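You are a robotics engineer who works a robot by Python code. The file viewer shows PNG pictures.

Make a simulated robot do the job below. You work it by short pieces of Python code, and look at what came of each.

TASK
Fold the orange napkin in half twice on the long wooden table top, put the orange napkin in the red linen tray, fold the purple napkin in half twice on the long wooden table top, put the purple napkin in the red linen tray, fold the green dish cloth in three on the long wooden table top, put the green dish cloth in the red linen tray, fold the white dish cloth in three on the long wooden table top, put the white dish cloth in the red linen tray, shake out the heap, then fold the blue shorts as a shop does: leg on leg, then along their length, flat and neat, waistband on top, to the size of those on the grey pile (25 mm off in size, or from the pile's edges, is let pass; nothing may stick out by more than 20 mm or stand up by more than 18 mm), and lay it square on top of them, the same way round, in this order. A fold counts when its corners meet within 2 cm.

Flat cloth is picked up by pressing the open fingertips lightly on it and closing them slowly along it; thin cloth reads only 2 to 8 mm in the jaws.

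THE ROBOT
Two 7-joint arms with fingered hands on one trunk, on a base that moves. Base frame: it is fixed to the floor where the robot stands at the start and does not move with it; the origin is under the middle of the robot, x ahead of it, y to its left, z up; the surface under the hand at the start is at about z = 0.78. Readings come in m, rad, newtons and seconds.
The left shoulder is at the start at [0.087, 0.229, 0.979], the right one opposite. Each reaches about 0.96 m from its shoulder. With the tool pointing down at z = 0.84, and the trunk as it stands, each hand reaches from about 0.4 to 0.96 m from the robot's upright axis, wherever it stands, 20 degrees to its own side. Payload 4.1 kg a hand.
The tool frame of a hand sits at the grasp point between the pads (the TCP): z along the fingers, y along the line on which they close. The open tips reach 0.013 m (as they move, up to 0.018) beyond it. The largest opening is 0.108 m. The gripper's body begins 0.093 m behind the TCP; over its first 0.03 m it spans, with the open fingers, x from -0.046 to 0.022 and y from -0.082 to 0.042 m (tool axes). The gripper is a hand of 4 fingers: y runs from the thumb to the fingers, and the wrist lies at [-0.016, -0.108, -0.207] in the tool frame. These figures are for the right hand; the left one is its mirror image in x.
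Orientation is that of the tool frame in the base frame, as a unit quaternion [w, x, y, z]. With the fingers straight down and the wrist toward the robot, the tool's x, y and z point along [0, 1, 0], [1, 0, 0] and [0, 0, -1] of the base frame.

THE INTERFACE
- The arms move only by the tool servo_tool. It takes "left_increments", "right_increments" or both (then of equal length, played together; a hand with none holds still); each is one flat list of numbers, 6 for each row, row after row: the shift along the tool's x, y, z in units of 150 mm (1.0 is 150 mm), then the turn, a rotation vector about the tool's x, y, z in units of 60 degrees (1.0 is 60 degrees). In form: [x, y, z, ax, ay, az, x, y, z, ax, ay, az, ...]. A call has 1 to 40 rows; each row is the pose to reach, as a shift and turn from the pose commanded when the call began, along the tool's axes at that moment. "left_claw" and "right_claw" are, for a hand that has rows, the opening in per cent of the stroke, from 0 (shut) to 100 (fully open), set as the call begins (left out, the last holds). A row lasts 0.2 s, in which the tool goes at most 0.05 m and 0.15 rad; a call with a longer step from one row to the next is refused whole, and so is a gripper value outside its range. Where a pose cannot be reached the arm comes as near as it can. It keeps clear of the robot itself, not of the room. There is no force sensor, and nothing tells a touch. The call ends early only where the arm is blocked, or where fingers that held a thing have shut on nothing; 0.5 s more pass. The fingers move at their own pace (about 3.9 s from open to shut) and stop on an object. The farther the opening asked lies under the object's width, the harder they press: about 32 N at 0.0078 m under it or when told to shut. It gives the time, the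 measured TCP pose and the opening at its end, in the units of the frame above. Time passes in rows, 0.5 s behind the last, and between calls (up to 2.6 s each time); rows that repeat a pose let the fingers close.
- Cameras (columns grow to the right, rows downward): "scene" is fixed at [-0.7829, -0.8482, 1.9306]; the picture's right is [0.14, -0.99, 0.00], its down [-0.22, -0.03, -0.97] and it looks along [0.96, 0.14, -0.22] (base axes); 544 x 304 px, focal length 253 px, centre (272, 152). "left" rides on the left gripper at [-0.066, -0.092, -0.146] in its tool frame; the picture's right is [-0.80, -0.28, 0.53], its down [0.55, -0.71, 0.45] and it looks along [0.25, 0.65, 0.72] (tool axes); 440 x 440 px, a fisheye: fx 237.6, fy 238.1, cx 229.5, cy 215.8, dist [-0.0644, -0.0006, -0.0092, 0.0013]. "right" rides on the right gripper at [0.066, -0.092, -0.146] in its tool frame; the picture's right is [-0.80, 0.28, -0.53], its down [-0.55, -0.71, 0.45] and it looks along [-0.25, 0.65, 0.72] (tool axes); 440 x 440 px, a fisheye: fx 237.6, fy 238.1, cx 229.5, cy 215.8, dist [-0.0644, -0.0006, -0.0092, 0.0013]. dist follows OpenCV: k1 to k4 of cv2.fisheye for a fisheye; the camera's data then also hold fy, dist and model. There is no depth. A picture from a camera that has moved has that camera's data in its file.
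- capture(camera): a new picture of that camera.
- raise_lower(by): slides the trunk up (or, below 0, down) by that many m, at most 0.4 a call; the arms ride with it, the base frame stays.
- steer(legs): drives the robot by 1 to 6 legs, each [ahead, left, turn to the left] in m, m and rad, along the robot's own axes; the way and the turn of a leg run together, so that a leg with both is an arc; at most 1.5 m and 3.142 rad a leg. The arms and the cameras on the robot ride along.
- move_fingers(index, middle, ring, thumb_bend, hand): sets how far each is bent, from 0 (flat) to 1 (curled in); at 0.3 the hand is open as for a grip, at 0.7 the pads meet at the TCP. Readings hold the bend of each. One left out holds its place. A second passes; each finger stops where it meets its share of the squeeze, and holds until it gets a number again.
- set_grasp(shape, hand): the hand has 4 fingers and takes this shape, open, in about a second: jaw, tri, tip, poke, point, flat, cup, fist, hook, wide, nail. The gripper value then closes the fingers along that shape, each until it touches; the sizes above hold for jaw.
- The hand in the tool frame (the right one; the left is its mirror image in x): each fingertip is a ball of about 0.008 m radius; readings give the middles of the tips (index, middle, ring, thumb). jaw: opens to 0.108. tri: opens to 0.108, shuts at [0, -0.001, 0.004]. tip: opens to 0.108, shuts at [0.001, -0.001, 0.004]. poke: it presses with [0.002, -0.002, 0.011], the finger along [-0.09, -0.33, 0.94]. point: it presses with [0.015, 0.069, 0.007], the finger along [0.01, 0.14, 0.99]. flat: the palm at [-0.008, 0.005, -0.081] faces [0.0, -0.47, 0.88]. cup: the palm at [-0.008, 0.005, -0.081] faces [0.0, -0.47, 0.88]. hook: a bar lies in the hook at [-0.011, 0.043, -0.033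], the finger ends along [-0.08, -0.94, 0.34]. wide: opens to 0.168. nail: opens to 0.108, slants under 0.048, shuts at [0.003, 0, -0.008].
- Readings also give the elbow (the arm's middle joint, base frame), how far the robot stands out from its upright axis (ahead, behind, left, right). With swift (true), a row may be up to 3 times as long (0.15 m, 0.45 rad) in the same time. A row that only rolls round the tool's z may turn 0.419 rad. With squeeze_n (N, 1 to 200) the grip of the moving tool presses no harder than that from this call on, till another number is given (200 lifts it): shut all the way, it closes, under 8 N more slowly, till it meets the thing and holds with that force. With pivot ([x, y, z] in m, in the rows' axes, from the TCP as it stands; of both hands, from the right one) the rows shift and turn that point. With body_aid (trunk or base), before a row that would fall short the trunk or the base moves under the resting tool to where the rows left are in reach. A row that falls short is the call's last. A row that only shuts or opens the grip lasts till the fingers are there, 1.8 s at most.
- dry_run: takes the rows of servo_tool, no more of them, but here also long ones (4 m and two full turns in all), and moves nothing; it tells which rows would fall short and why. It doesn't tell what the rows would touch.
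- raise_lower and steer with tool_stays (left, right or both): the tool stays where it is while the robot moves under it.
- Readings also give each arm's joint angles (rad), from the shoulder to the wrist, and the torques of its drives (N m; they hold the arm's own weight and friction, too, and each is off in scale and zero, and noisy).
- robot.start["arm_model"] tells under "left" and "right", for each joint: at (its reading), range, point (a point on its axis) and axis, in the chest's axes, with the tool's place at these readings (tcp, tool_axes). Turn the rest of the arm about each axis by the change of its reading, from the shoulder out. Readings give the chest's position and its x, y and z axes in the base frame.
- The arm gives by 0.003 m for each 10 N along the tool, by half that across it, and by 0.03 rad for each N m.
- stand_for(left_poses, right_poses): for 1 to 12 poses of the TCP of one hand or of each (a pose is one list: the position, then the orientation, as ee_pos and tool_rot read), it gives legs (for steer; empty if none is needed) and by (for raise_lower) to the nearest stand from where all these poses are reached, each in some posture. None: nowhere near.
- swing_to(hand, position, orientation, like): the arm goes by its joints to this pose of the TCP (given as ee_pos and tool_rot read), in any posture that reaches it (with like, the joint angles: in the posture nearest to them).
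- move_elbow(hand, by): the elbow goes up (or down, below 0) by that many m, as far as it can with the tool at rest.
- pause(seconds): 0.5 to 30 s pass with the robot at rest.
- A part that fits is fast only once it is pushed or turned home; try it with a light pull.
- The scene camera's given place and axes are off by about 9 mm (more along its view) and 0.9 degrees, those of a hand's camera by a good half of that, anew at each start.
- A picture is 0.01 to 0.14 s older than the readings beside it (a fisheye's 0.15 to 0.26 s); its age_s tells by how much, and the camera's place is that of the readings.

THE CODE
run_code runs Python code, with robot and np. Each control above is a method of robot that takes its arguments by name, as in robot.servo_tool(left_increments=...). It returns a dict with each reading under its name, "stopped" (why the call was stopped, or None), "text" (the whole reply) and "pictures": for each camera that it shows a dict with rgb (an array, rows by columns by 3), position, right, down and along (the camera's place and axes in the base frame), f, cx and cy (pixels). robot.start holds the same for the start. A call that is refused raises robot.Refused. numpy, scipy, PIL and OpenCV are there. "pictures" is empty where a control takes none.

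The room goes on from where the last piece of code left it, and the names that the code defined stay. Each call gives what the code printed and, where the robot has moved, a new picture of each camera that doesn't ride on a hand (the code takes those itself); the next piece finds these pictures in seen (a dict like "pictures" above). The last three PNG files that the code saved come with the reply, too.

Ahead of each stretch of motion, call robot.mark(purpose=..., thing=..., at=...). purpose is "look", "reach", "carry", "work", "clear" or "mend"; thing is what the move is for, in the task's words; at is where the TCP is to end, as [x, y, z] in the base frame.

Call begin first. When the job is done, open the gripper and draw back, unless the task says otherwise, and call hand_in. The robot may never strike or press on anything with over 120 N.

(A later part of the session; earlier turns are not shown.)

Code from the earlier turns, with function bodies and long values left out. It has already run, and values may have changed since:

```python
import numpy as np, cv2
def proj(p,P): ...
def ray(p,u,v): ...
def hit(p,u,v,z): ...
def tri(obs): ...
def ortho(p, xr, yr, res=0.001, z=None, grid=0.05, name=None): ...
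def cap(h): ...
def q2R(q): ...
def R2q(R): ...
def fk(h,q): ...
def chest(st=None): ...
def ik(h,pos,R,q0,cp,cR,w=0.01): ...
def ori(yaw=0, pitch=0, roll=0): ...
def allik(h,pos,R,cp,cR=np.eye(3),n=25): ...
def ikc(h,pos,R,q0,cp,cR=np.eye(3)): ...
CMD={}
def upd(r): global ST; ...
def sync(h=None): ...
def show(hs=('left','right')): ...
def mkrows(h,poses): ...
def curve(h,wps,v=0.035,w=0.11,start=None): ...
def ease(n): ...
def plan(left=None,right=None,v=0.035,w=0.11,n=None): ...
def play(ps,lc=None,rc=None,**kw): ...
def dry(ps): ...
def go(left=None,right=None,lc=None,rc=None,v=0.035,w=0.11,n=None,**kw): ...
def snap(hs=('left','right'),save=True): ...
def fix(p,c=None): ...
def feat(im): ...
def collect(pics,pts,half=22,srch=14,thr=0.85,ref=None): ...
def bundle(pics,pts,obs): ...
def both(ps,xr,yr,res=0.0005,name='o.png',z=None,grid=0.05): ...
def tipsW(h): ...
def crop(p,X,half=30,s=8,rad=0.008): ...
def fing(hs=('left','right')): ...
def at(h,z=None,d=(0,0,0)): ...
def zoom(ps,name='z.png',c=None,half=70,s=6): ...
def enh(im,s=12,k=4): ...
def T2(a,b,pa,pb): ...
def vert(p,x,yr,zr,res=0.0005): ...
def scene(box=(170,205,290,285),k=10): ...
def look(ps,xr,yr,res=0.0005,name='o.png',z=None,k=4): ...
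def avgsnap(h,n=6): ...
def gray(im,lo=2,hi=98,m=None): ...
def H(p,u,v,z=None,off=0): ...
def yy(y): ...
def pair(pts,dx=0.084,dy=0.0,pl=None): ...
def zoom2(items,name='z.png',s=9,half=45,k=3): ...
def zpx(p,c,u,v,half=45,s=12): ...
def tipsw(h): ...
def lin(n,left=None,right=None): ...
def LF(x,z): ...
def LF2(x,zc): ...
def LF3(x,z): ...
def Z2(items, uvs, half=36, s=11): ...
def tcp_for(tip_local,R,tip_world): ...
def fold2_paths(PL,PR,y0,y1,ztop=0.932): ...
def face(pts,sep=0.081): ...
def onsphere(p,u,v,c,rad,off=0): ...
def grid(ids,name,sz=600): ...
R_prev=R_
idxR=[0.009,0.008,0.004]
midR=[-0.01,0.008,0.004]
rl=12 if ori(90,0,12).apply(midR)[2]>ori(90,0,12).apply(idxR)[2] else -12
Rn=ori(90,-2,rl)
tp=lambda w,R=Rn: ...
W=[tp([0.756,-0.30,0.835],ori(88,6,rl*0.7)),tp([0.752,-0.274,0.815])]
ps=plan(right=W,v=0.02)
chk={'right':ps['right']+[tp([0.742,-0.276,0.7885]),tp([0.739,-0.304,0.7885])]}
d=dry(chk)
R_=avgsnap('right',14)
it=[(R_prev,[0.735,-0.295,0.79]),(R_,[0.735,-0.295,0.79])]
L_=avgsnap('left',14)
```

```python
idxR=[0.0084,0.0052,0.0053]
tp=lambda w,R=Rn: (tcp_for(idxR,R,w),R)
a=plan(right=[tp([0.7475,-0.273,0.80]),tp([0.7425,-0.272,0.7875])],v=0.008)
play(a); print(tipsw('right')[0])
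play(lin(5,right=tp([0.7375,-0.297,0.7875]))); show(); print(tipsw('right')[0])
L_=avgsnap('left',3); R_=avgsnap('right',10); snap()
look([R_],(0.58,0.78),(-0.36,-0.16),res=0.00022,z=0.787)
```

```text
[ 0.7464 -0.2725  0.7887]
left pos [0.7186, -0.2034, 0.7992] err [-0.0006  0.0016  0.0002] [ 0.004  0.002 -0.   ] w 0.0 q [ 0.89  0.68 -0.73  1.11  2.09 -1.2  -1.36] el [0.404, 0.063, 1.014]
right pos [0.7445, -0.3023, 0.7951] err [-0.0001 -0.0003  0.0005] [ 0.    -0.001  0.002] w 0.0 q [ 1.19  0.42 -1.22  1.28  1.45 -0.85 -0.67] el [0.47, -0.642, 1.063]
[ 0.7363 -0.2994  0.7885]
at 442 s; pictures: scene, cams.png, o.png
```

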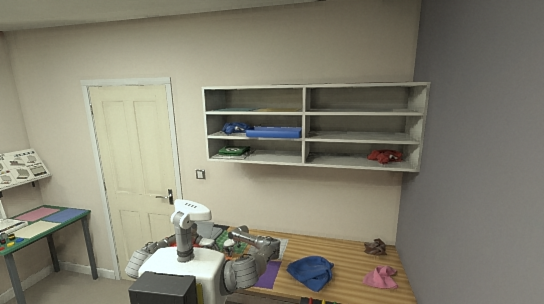

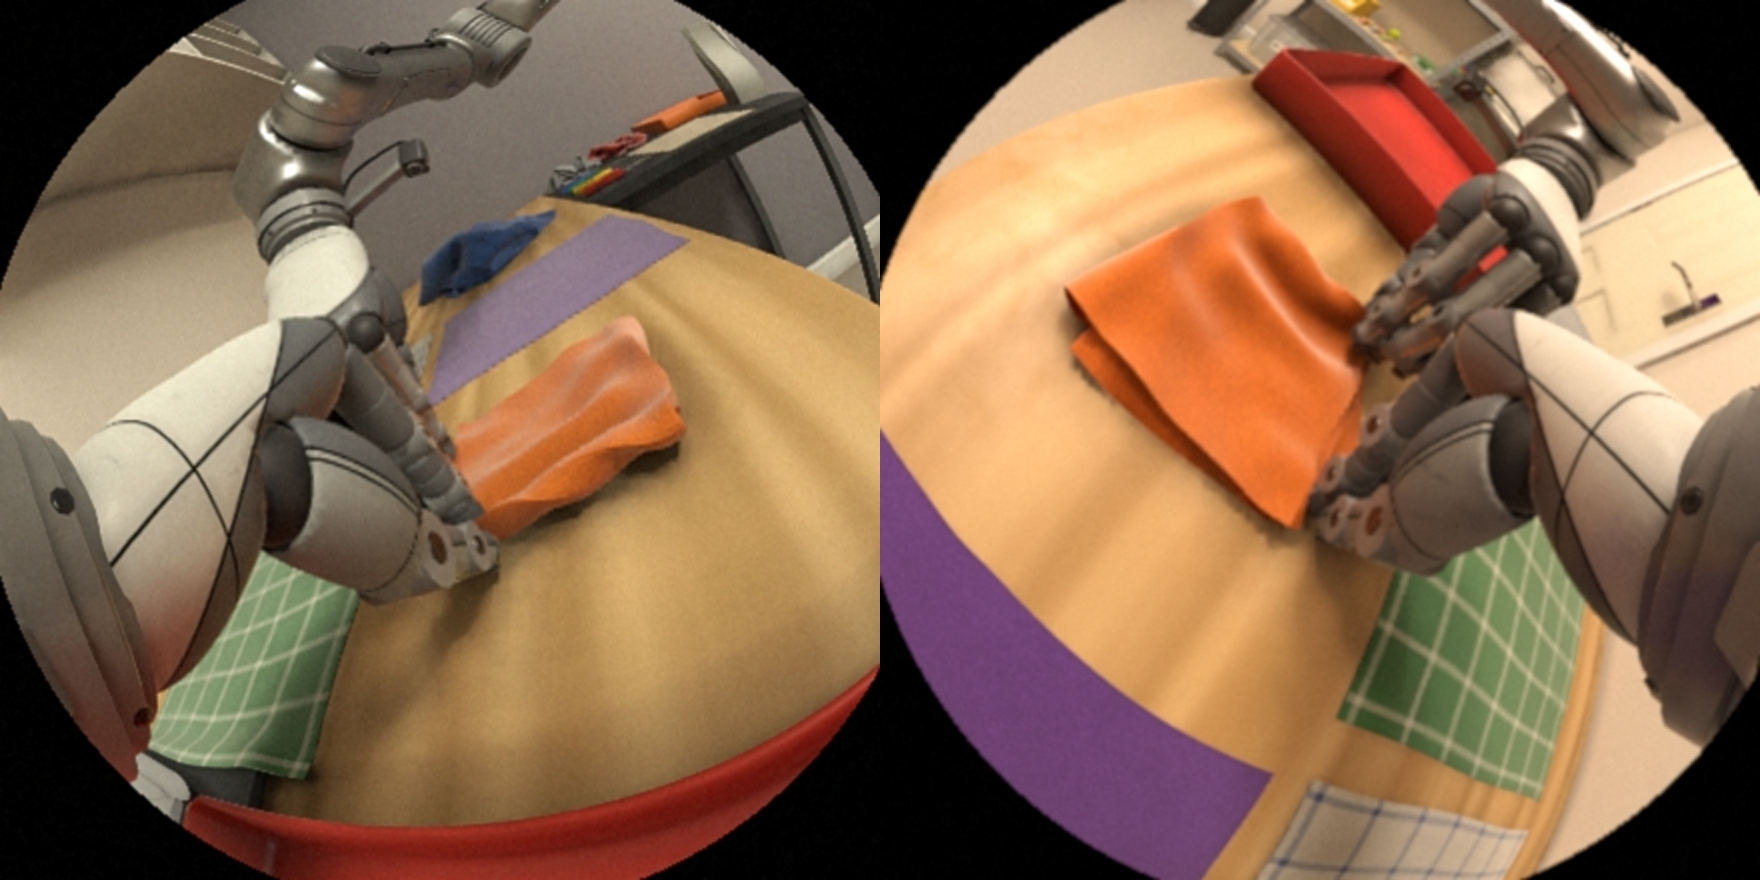

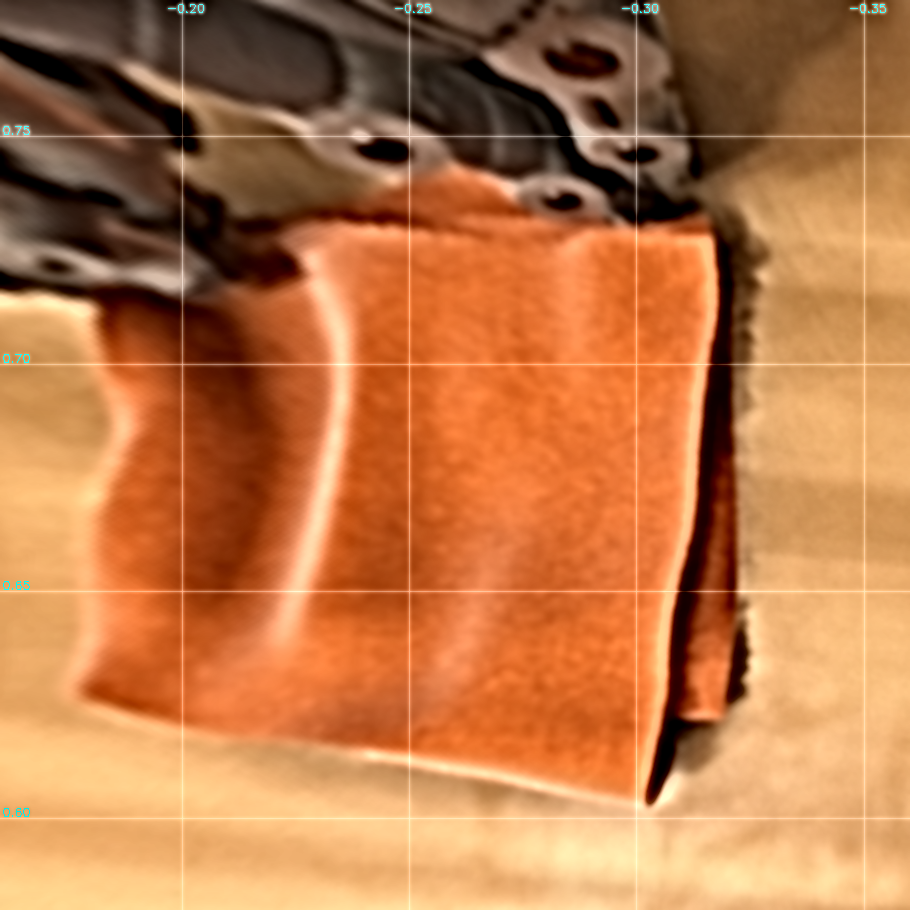

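```python
R_b=R_
play(plan(right=[tp([0.745,-0.297,0.802]),tp([0.742,-0.275,0.818])],v=0.015)); print(tipsw('right')[0])
R_=avgsnap('right',12); snap()
look([R_],(0.68,0.78),(-0.34,-0.22),res=0.00012,z=0.79)
it=[(R_b,[0.735,-0.285,0.79]),(R_,[0.735,-0.285,0.79])]
zoom2(it,half=36,s=11,k=5)
```

```text
[ 0.7415 -0.2756  0.8182]
at 446 s; pictures: scene, cams.png, o.png, z.png
```

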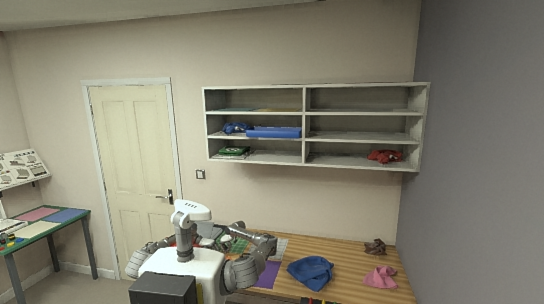

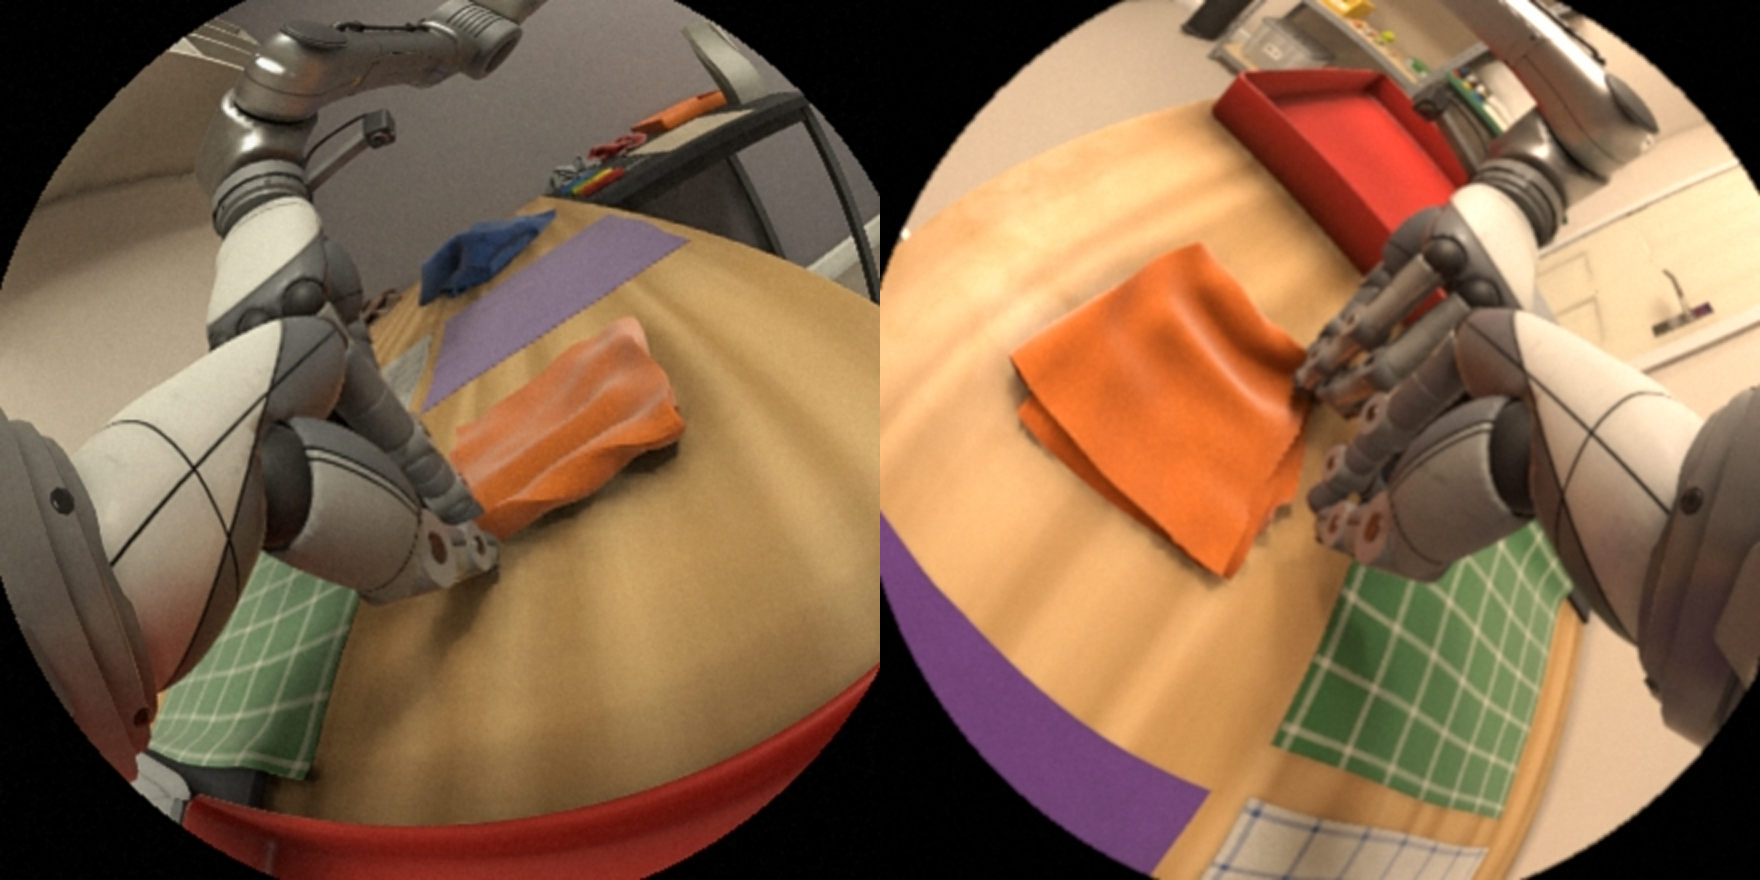

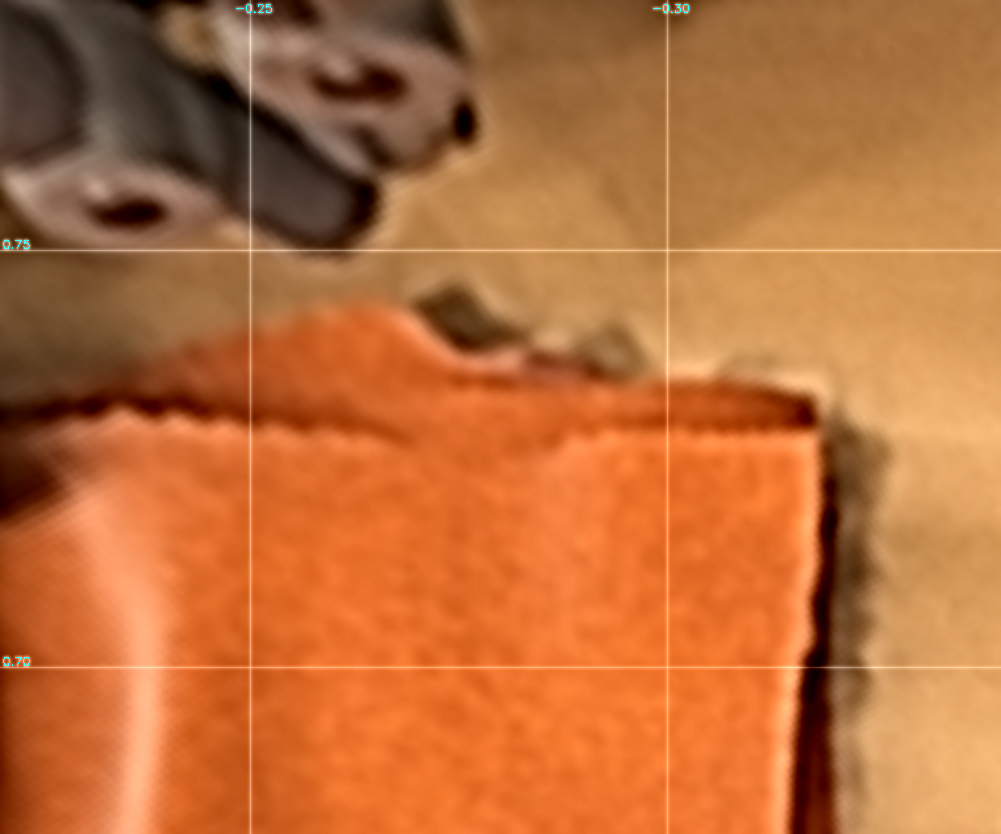

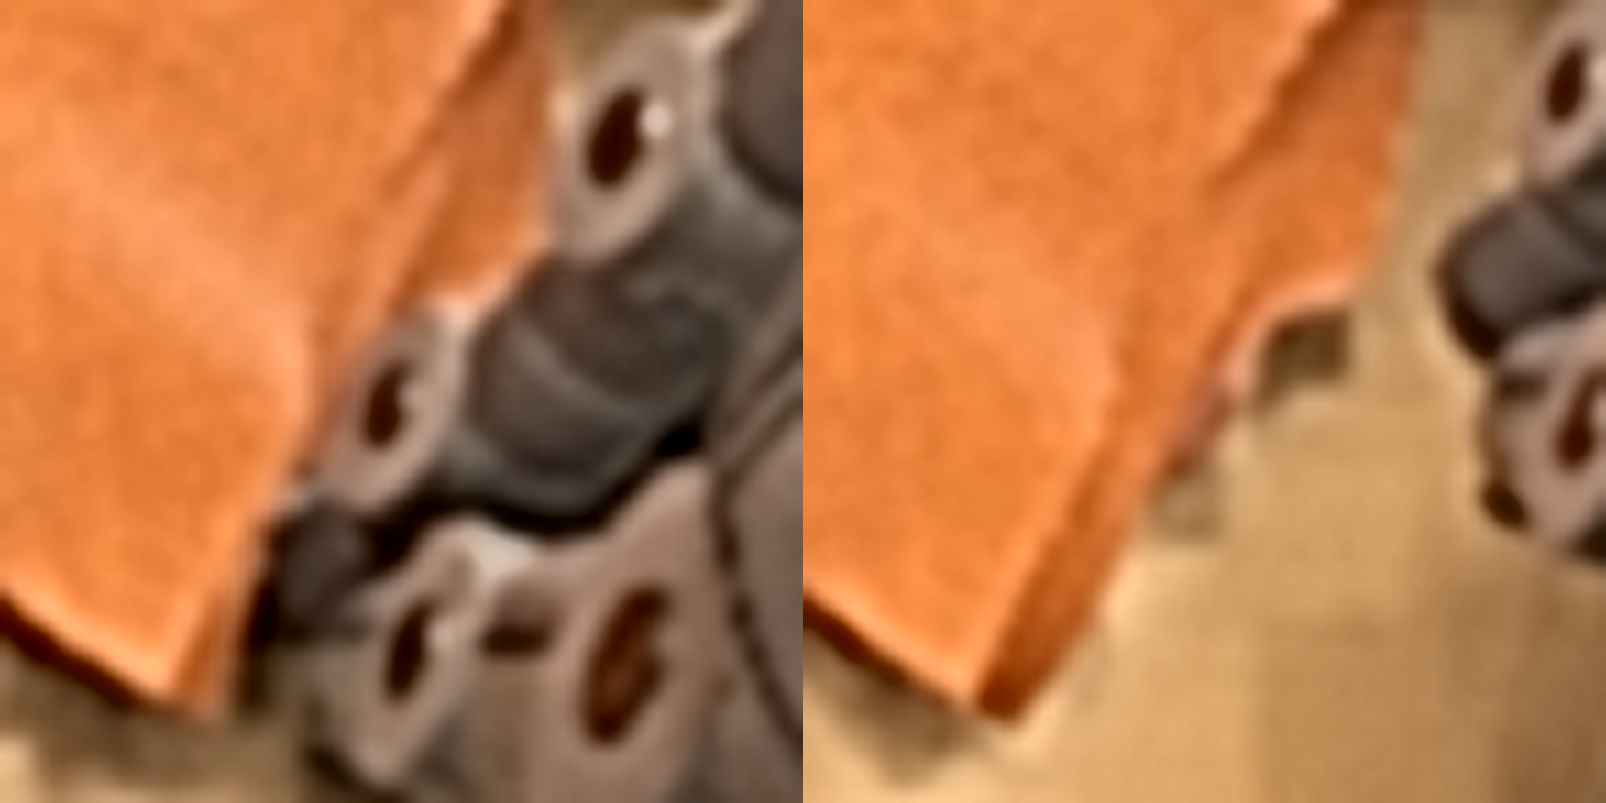

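```python
Wp=[tp([0.731,-0.265,0.811]),tp([0.7345,-0.264,0.801]),tp([0.7425,-0.263,0.7865])]
a=plan(right=Wp,v=0.007); a['left']=[CMD['left']]*len(a['right'])
play(a,lc=0,rc=0,squeeze_n=3); show(); print(tipsw('right')[0])
R_=avgsnap('right',8); snap()
zoom2([(R_,[0.735,-0.275,0.79])],half=45,s=11,k=5)
```

```text
left pos [0.7194, -0.2042, 0.7991] err [0.0002 0.0008 0.0001] [0.004 0.002 0.002] w 0.0 q [ 0.9   0.67 -0.72  1.1   2.09 -1.2  -1.36] el [0.405, 0.062, 1.014]
right pos [0.7502, -0.2686, 0.7942] err [ 0.0006 -0.0006  0.0006] [0.002 0.001 0.003] w 0.0 q [ 1.21  0.33 -1.21  1.17  1.44 -0.86 -0.68] el [0.473, -0.606, 1.061]
[ 0.7416 -0.268   0.7889]
at 449 s; pictures: scene, cams.png, z.png
```

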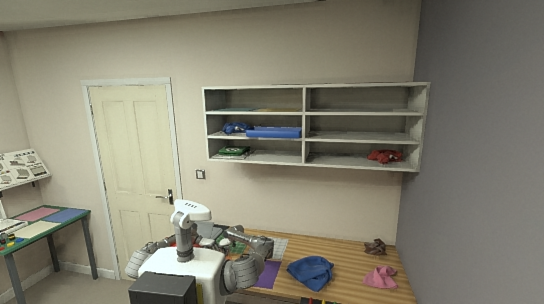

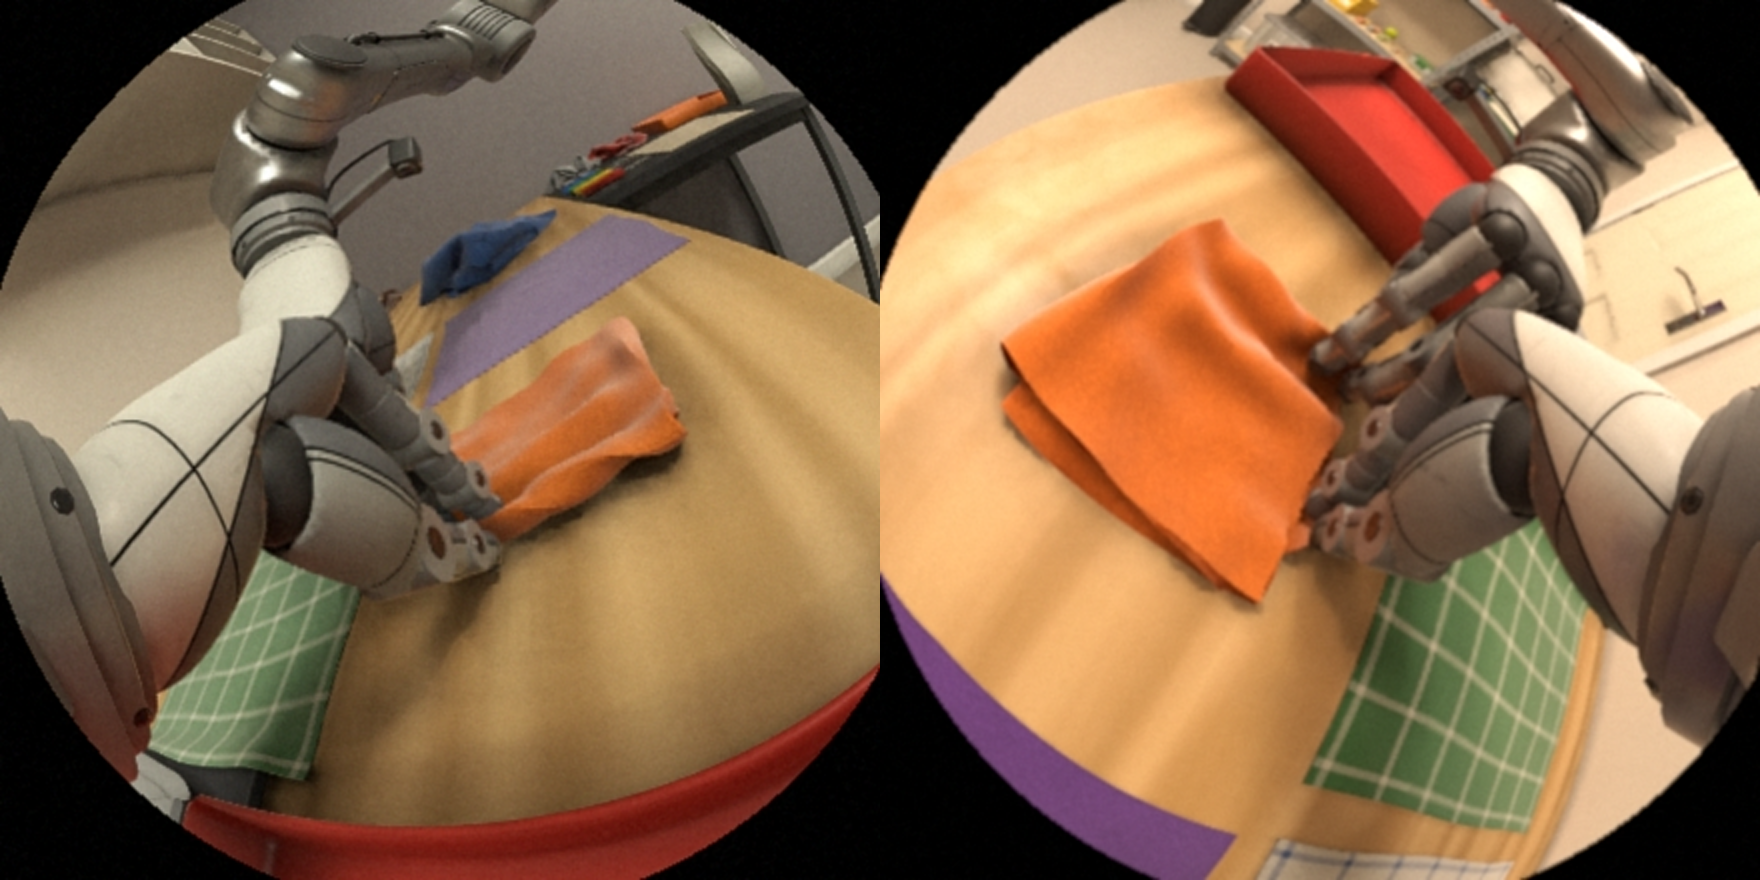

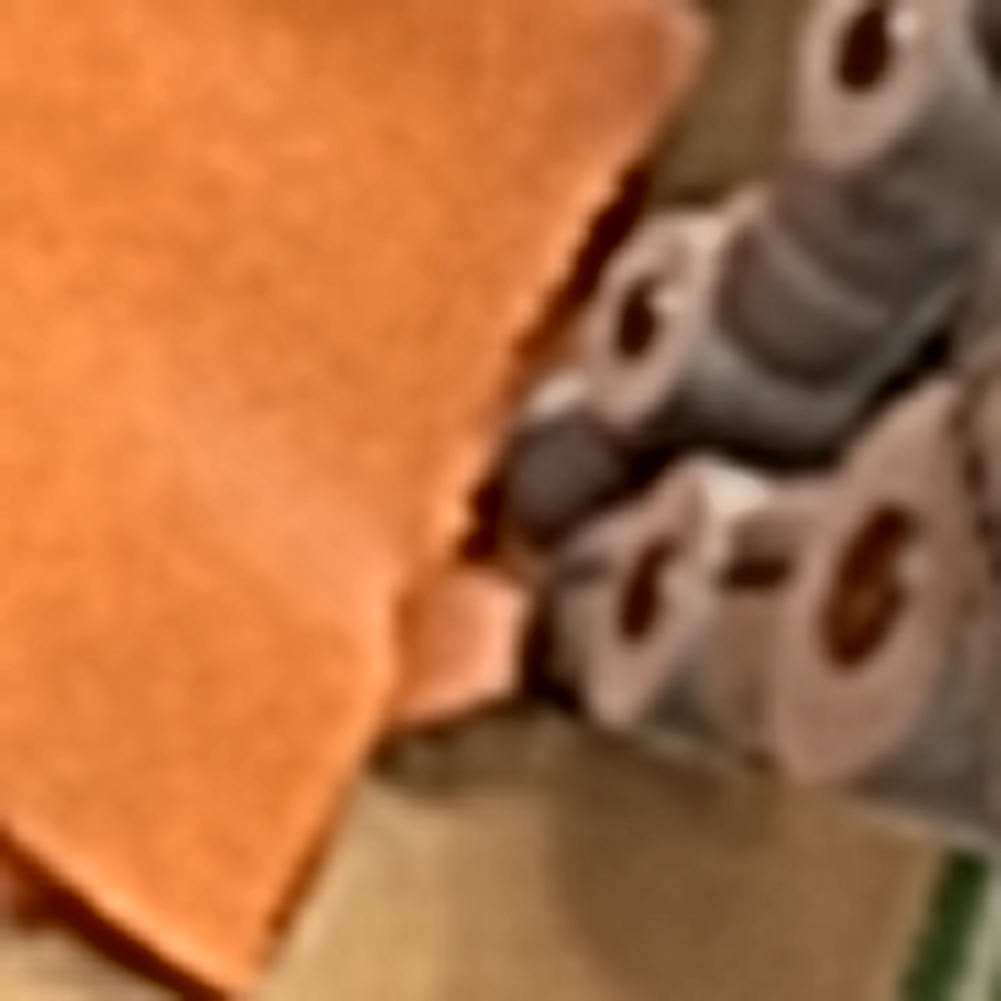

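```python
p0=at('right',d=(0,0,-0.0015))
a={'right':[(p0,Rn),(p0,Rn)]+[(p0+np.array([-0.001,-0.025,0])*(i+1)/6,Rn) for i in range(6)]}
play(a,rc=0,squeeze_n=20); show(); fing(); print(tipsw('right')[0])
R_=avgsnap('right',8); snap()
zoom2([(R_,[0.735,-0.29,0.79])],half=45,s=11,k=5)
look([R_],(0.58,0.78),(-0.36,-0.16),res=0.00022,z=0.787)
```

```text
left pos [0.7196, -0.2055, 0.7993] err [ 0.0004 -0.0005  0.0003] [0.001 0.002 0.002] w 0.0 q [ 0.9   0.67 -0.72  1.1   2.09 -1.2  -1.37] el [0.406, 0.061, 1.014]
right pos [0.7491, -0.2914, 0.7951] err [0.0005 0.0016 0.003 ] [0.005 0.001 0.001] w 0.0 q [ 1.19  0.38 -1.19  1.23  1.45 -0.86 -0.69] el [0.47, -0.628, 1.059]
left w 0.0 bend [0.67, 0.7, 0.72, 0.7] tips [[-0.009, 0.0059, 0.0048], [0.0091, 0.0058, 0.0051], [0.0278, 0.0009, 0.0], [-0.0013, -0.0077, 0.0043]] tq [24.61, 10.32, 7.42, 5.2, 0.06, -0.04, 0.16]
right w 0.0 bend [0.68, 0.73, 0.72, 0.7] tips [[0.01, 0.003, 0.0051], [-0.011, -0.0026, 0.0021], [-0.0283, -0.0001, 0.001], [0.0025, -0.0033, 0.0018]] tq [25.28, 6.44, 6.77, 4.28, -1.64, -0.72, -0.27]
[ 0.7404 -0.2886  0.788 ]
at 451 s; pictures: scene, cams.png, z.png, o.png
```

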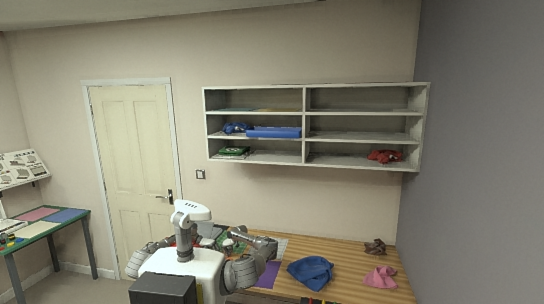

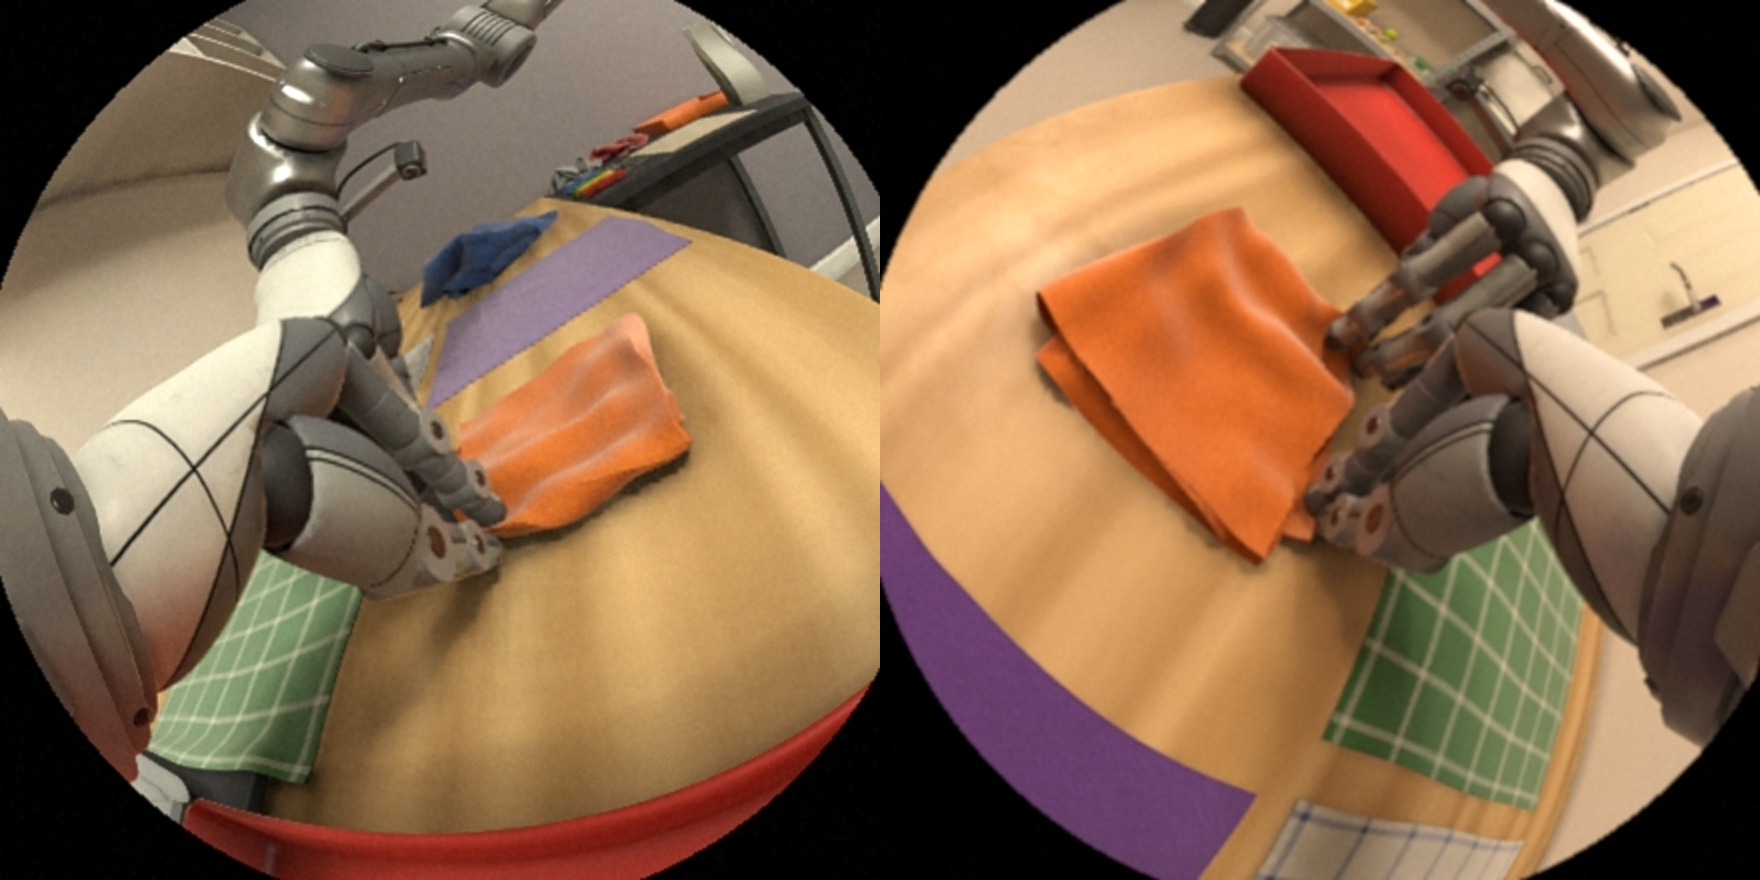

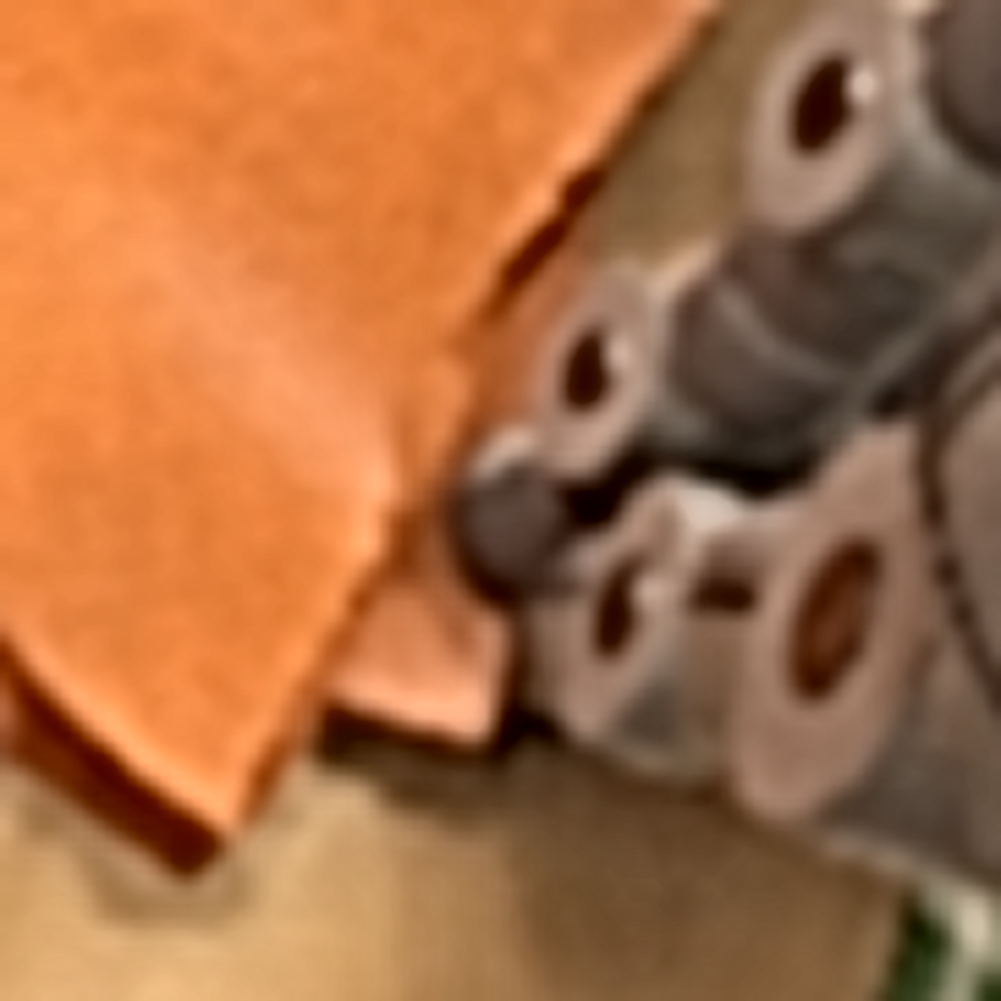

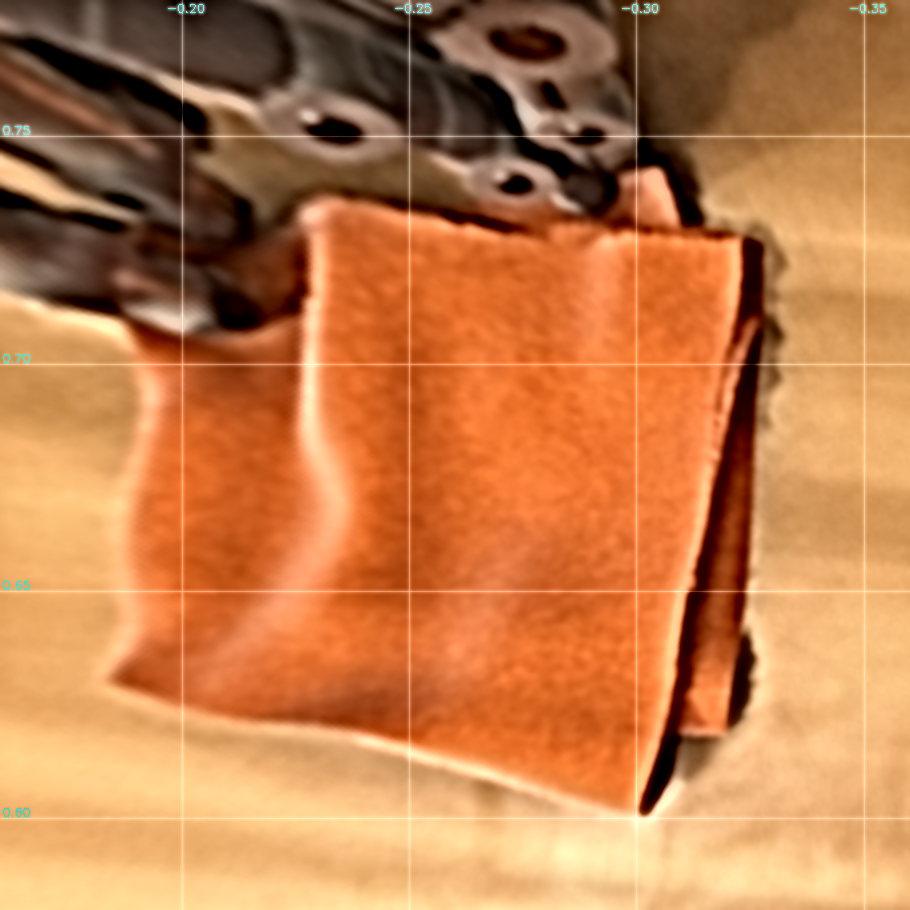

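```python
play(lin(5,right=at('right',d=(-0.006,-0.016,0.0005)))); show(); print(tipsw('right')[0])
R_=avgsnap('right',8); snap()
zoom2([(R_,[0.728,-0.31,0.79])],half=45,s=11,k=5)
look([R_],(0.58,0.78),(-0.36,-0.16),res=0.00022,z=0.787)
```

```text
left pos [0.7195, -0.2053, 0.7992] err [ 0.0003 -0.0003  0.0002] [0.003 0.002 0.002] w 0.0 q [ 0.9   0.67 -0.72  1.1   2.09 -1.2  -1.37] el [0.405, 0.061, 1.014]
right pos [0.7429, -0.3079, 0.7954] err [0.0003 0.0011 0.0028] [0.005 0.001 0.001] w 0.0 q [ 1.18  0.44 -1.22  1.29  1.45 -0.84 -0.67] el [0.468, -0.648, 1.062]
[ 0.7348 -0.3036  0.7891]
at 454 s; pictures: scene, cams.png, z.png, o.png
```

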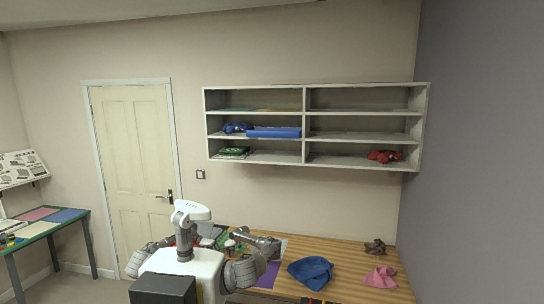

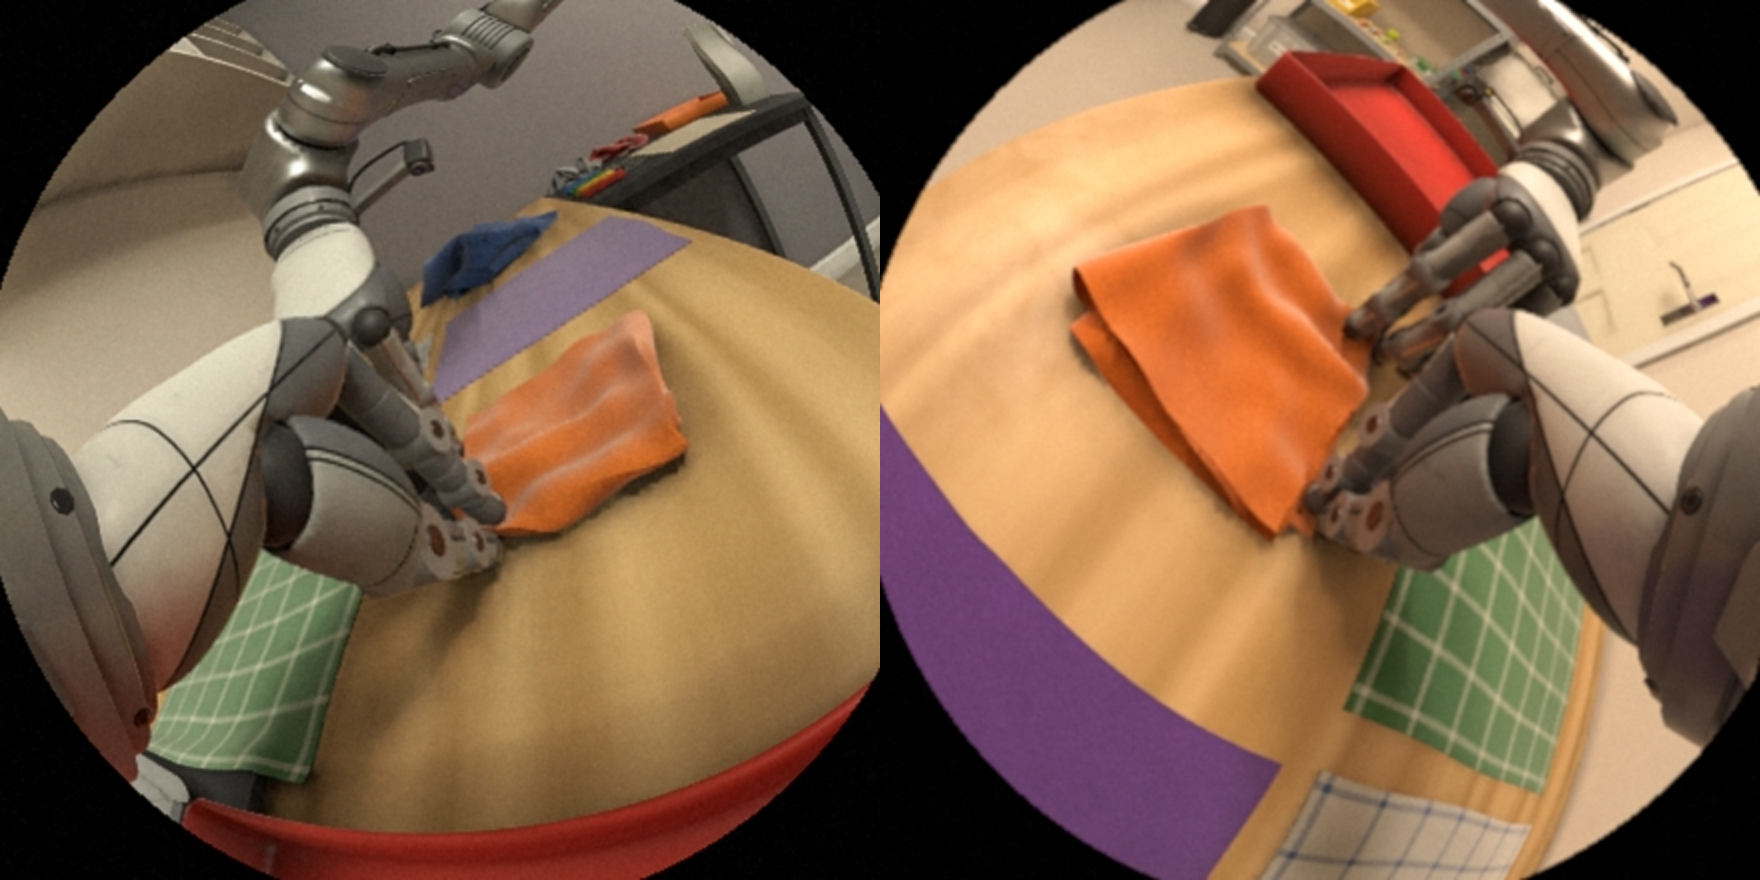

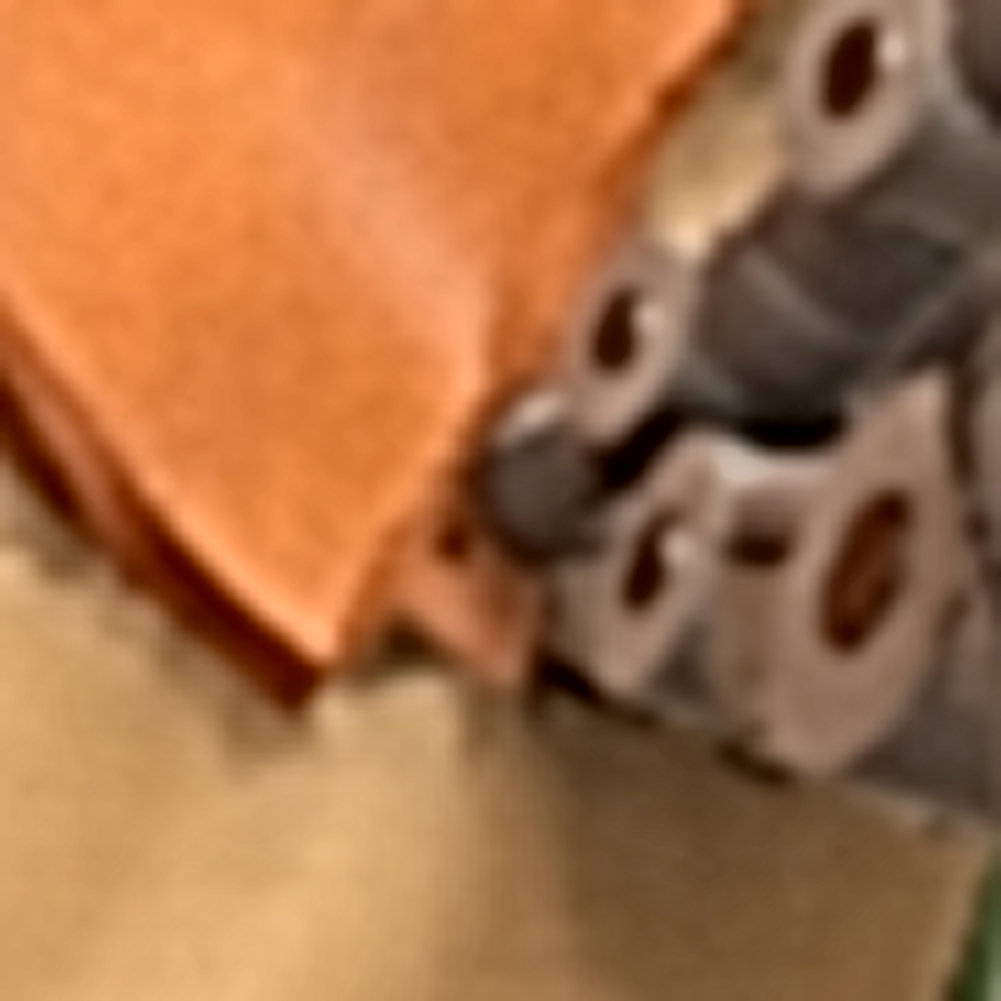

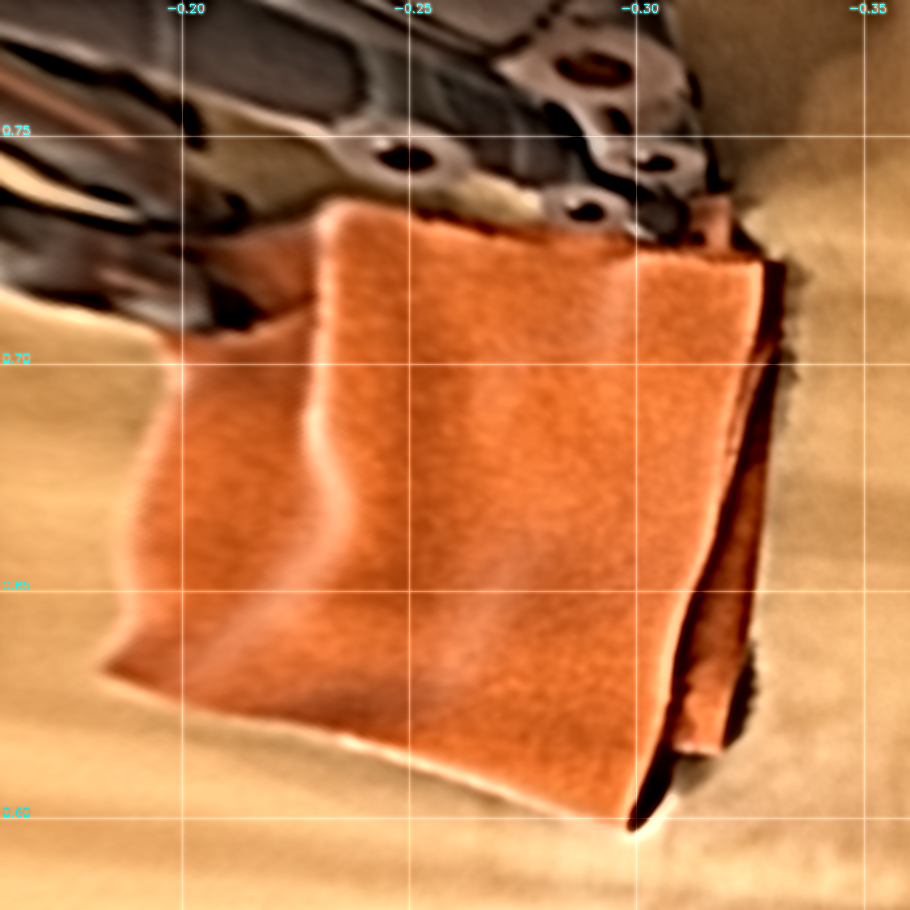

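```python
R_b=R_
idxR=[0.01,0.003,0.0051]
tp=lambda w,R=Rn: (tcp_for(idxR,R,w),R)
play(plan(right=[at('right',d=(0.001,0,0.008)),tp([0.752,-0.31,0.812])],v=0.012)); print(tipsw('right')[0])
R_=avgsnap('right',12); snap()
look([R_],(0.58,0.78),(-0.36,-0.16),res=0.00022,z=0.787)
it=[(R_b,[0.728,-0.31,0.79]),(R_,[0.728,-0.31,0.79])]
zoom2(it,half=36,s=11,k=5)
```

```text
[ 0.7518 -0.3068  0.8123]
at 457 s; pictures: scene, cams.png, o.png, z.png
```

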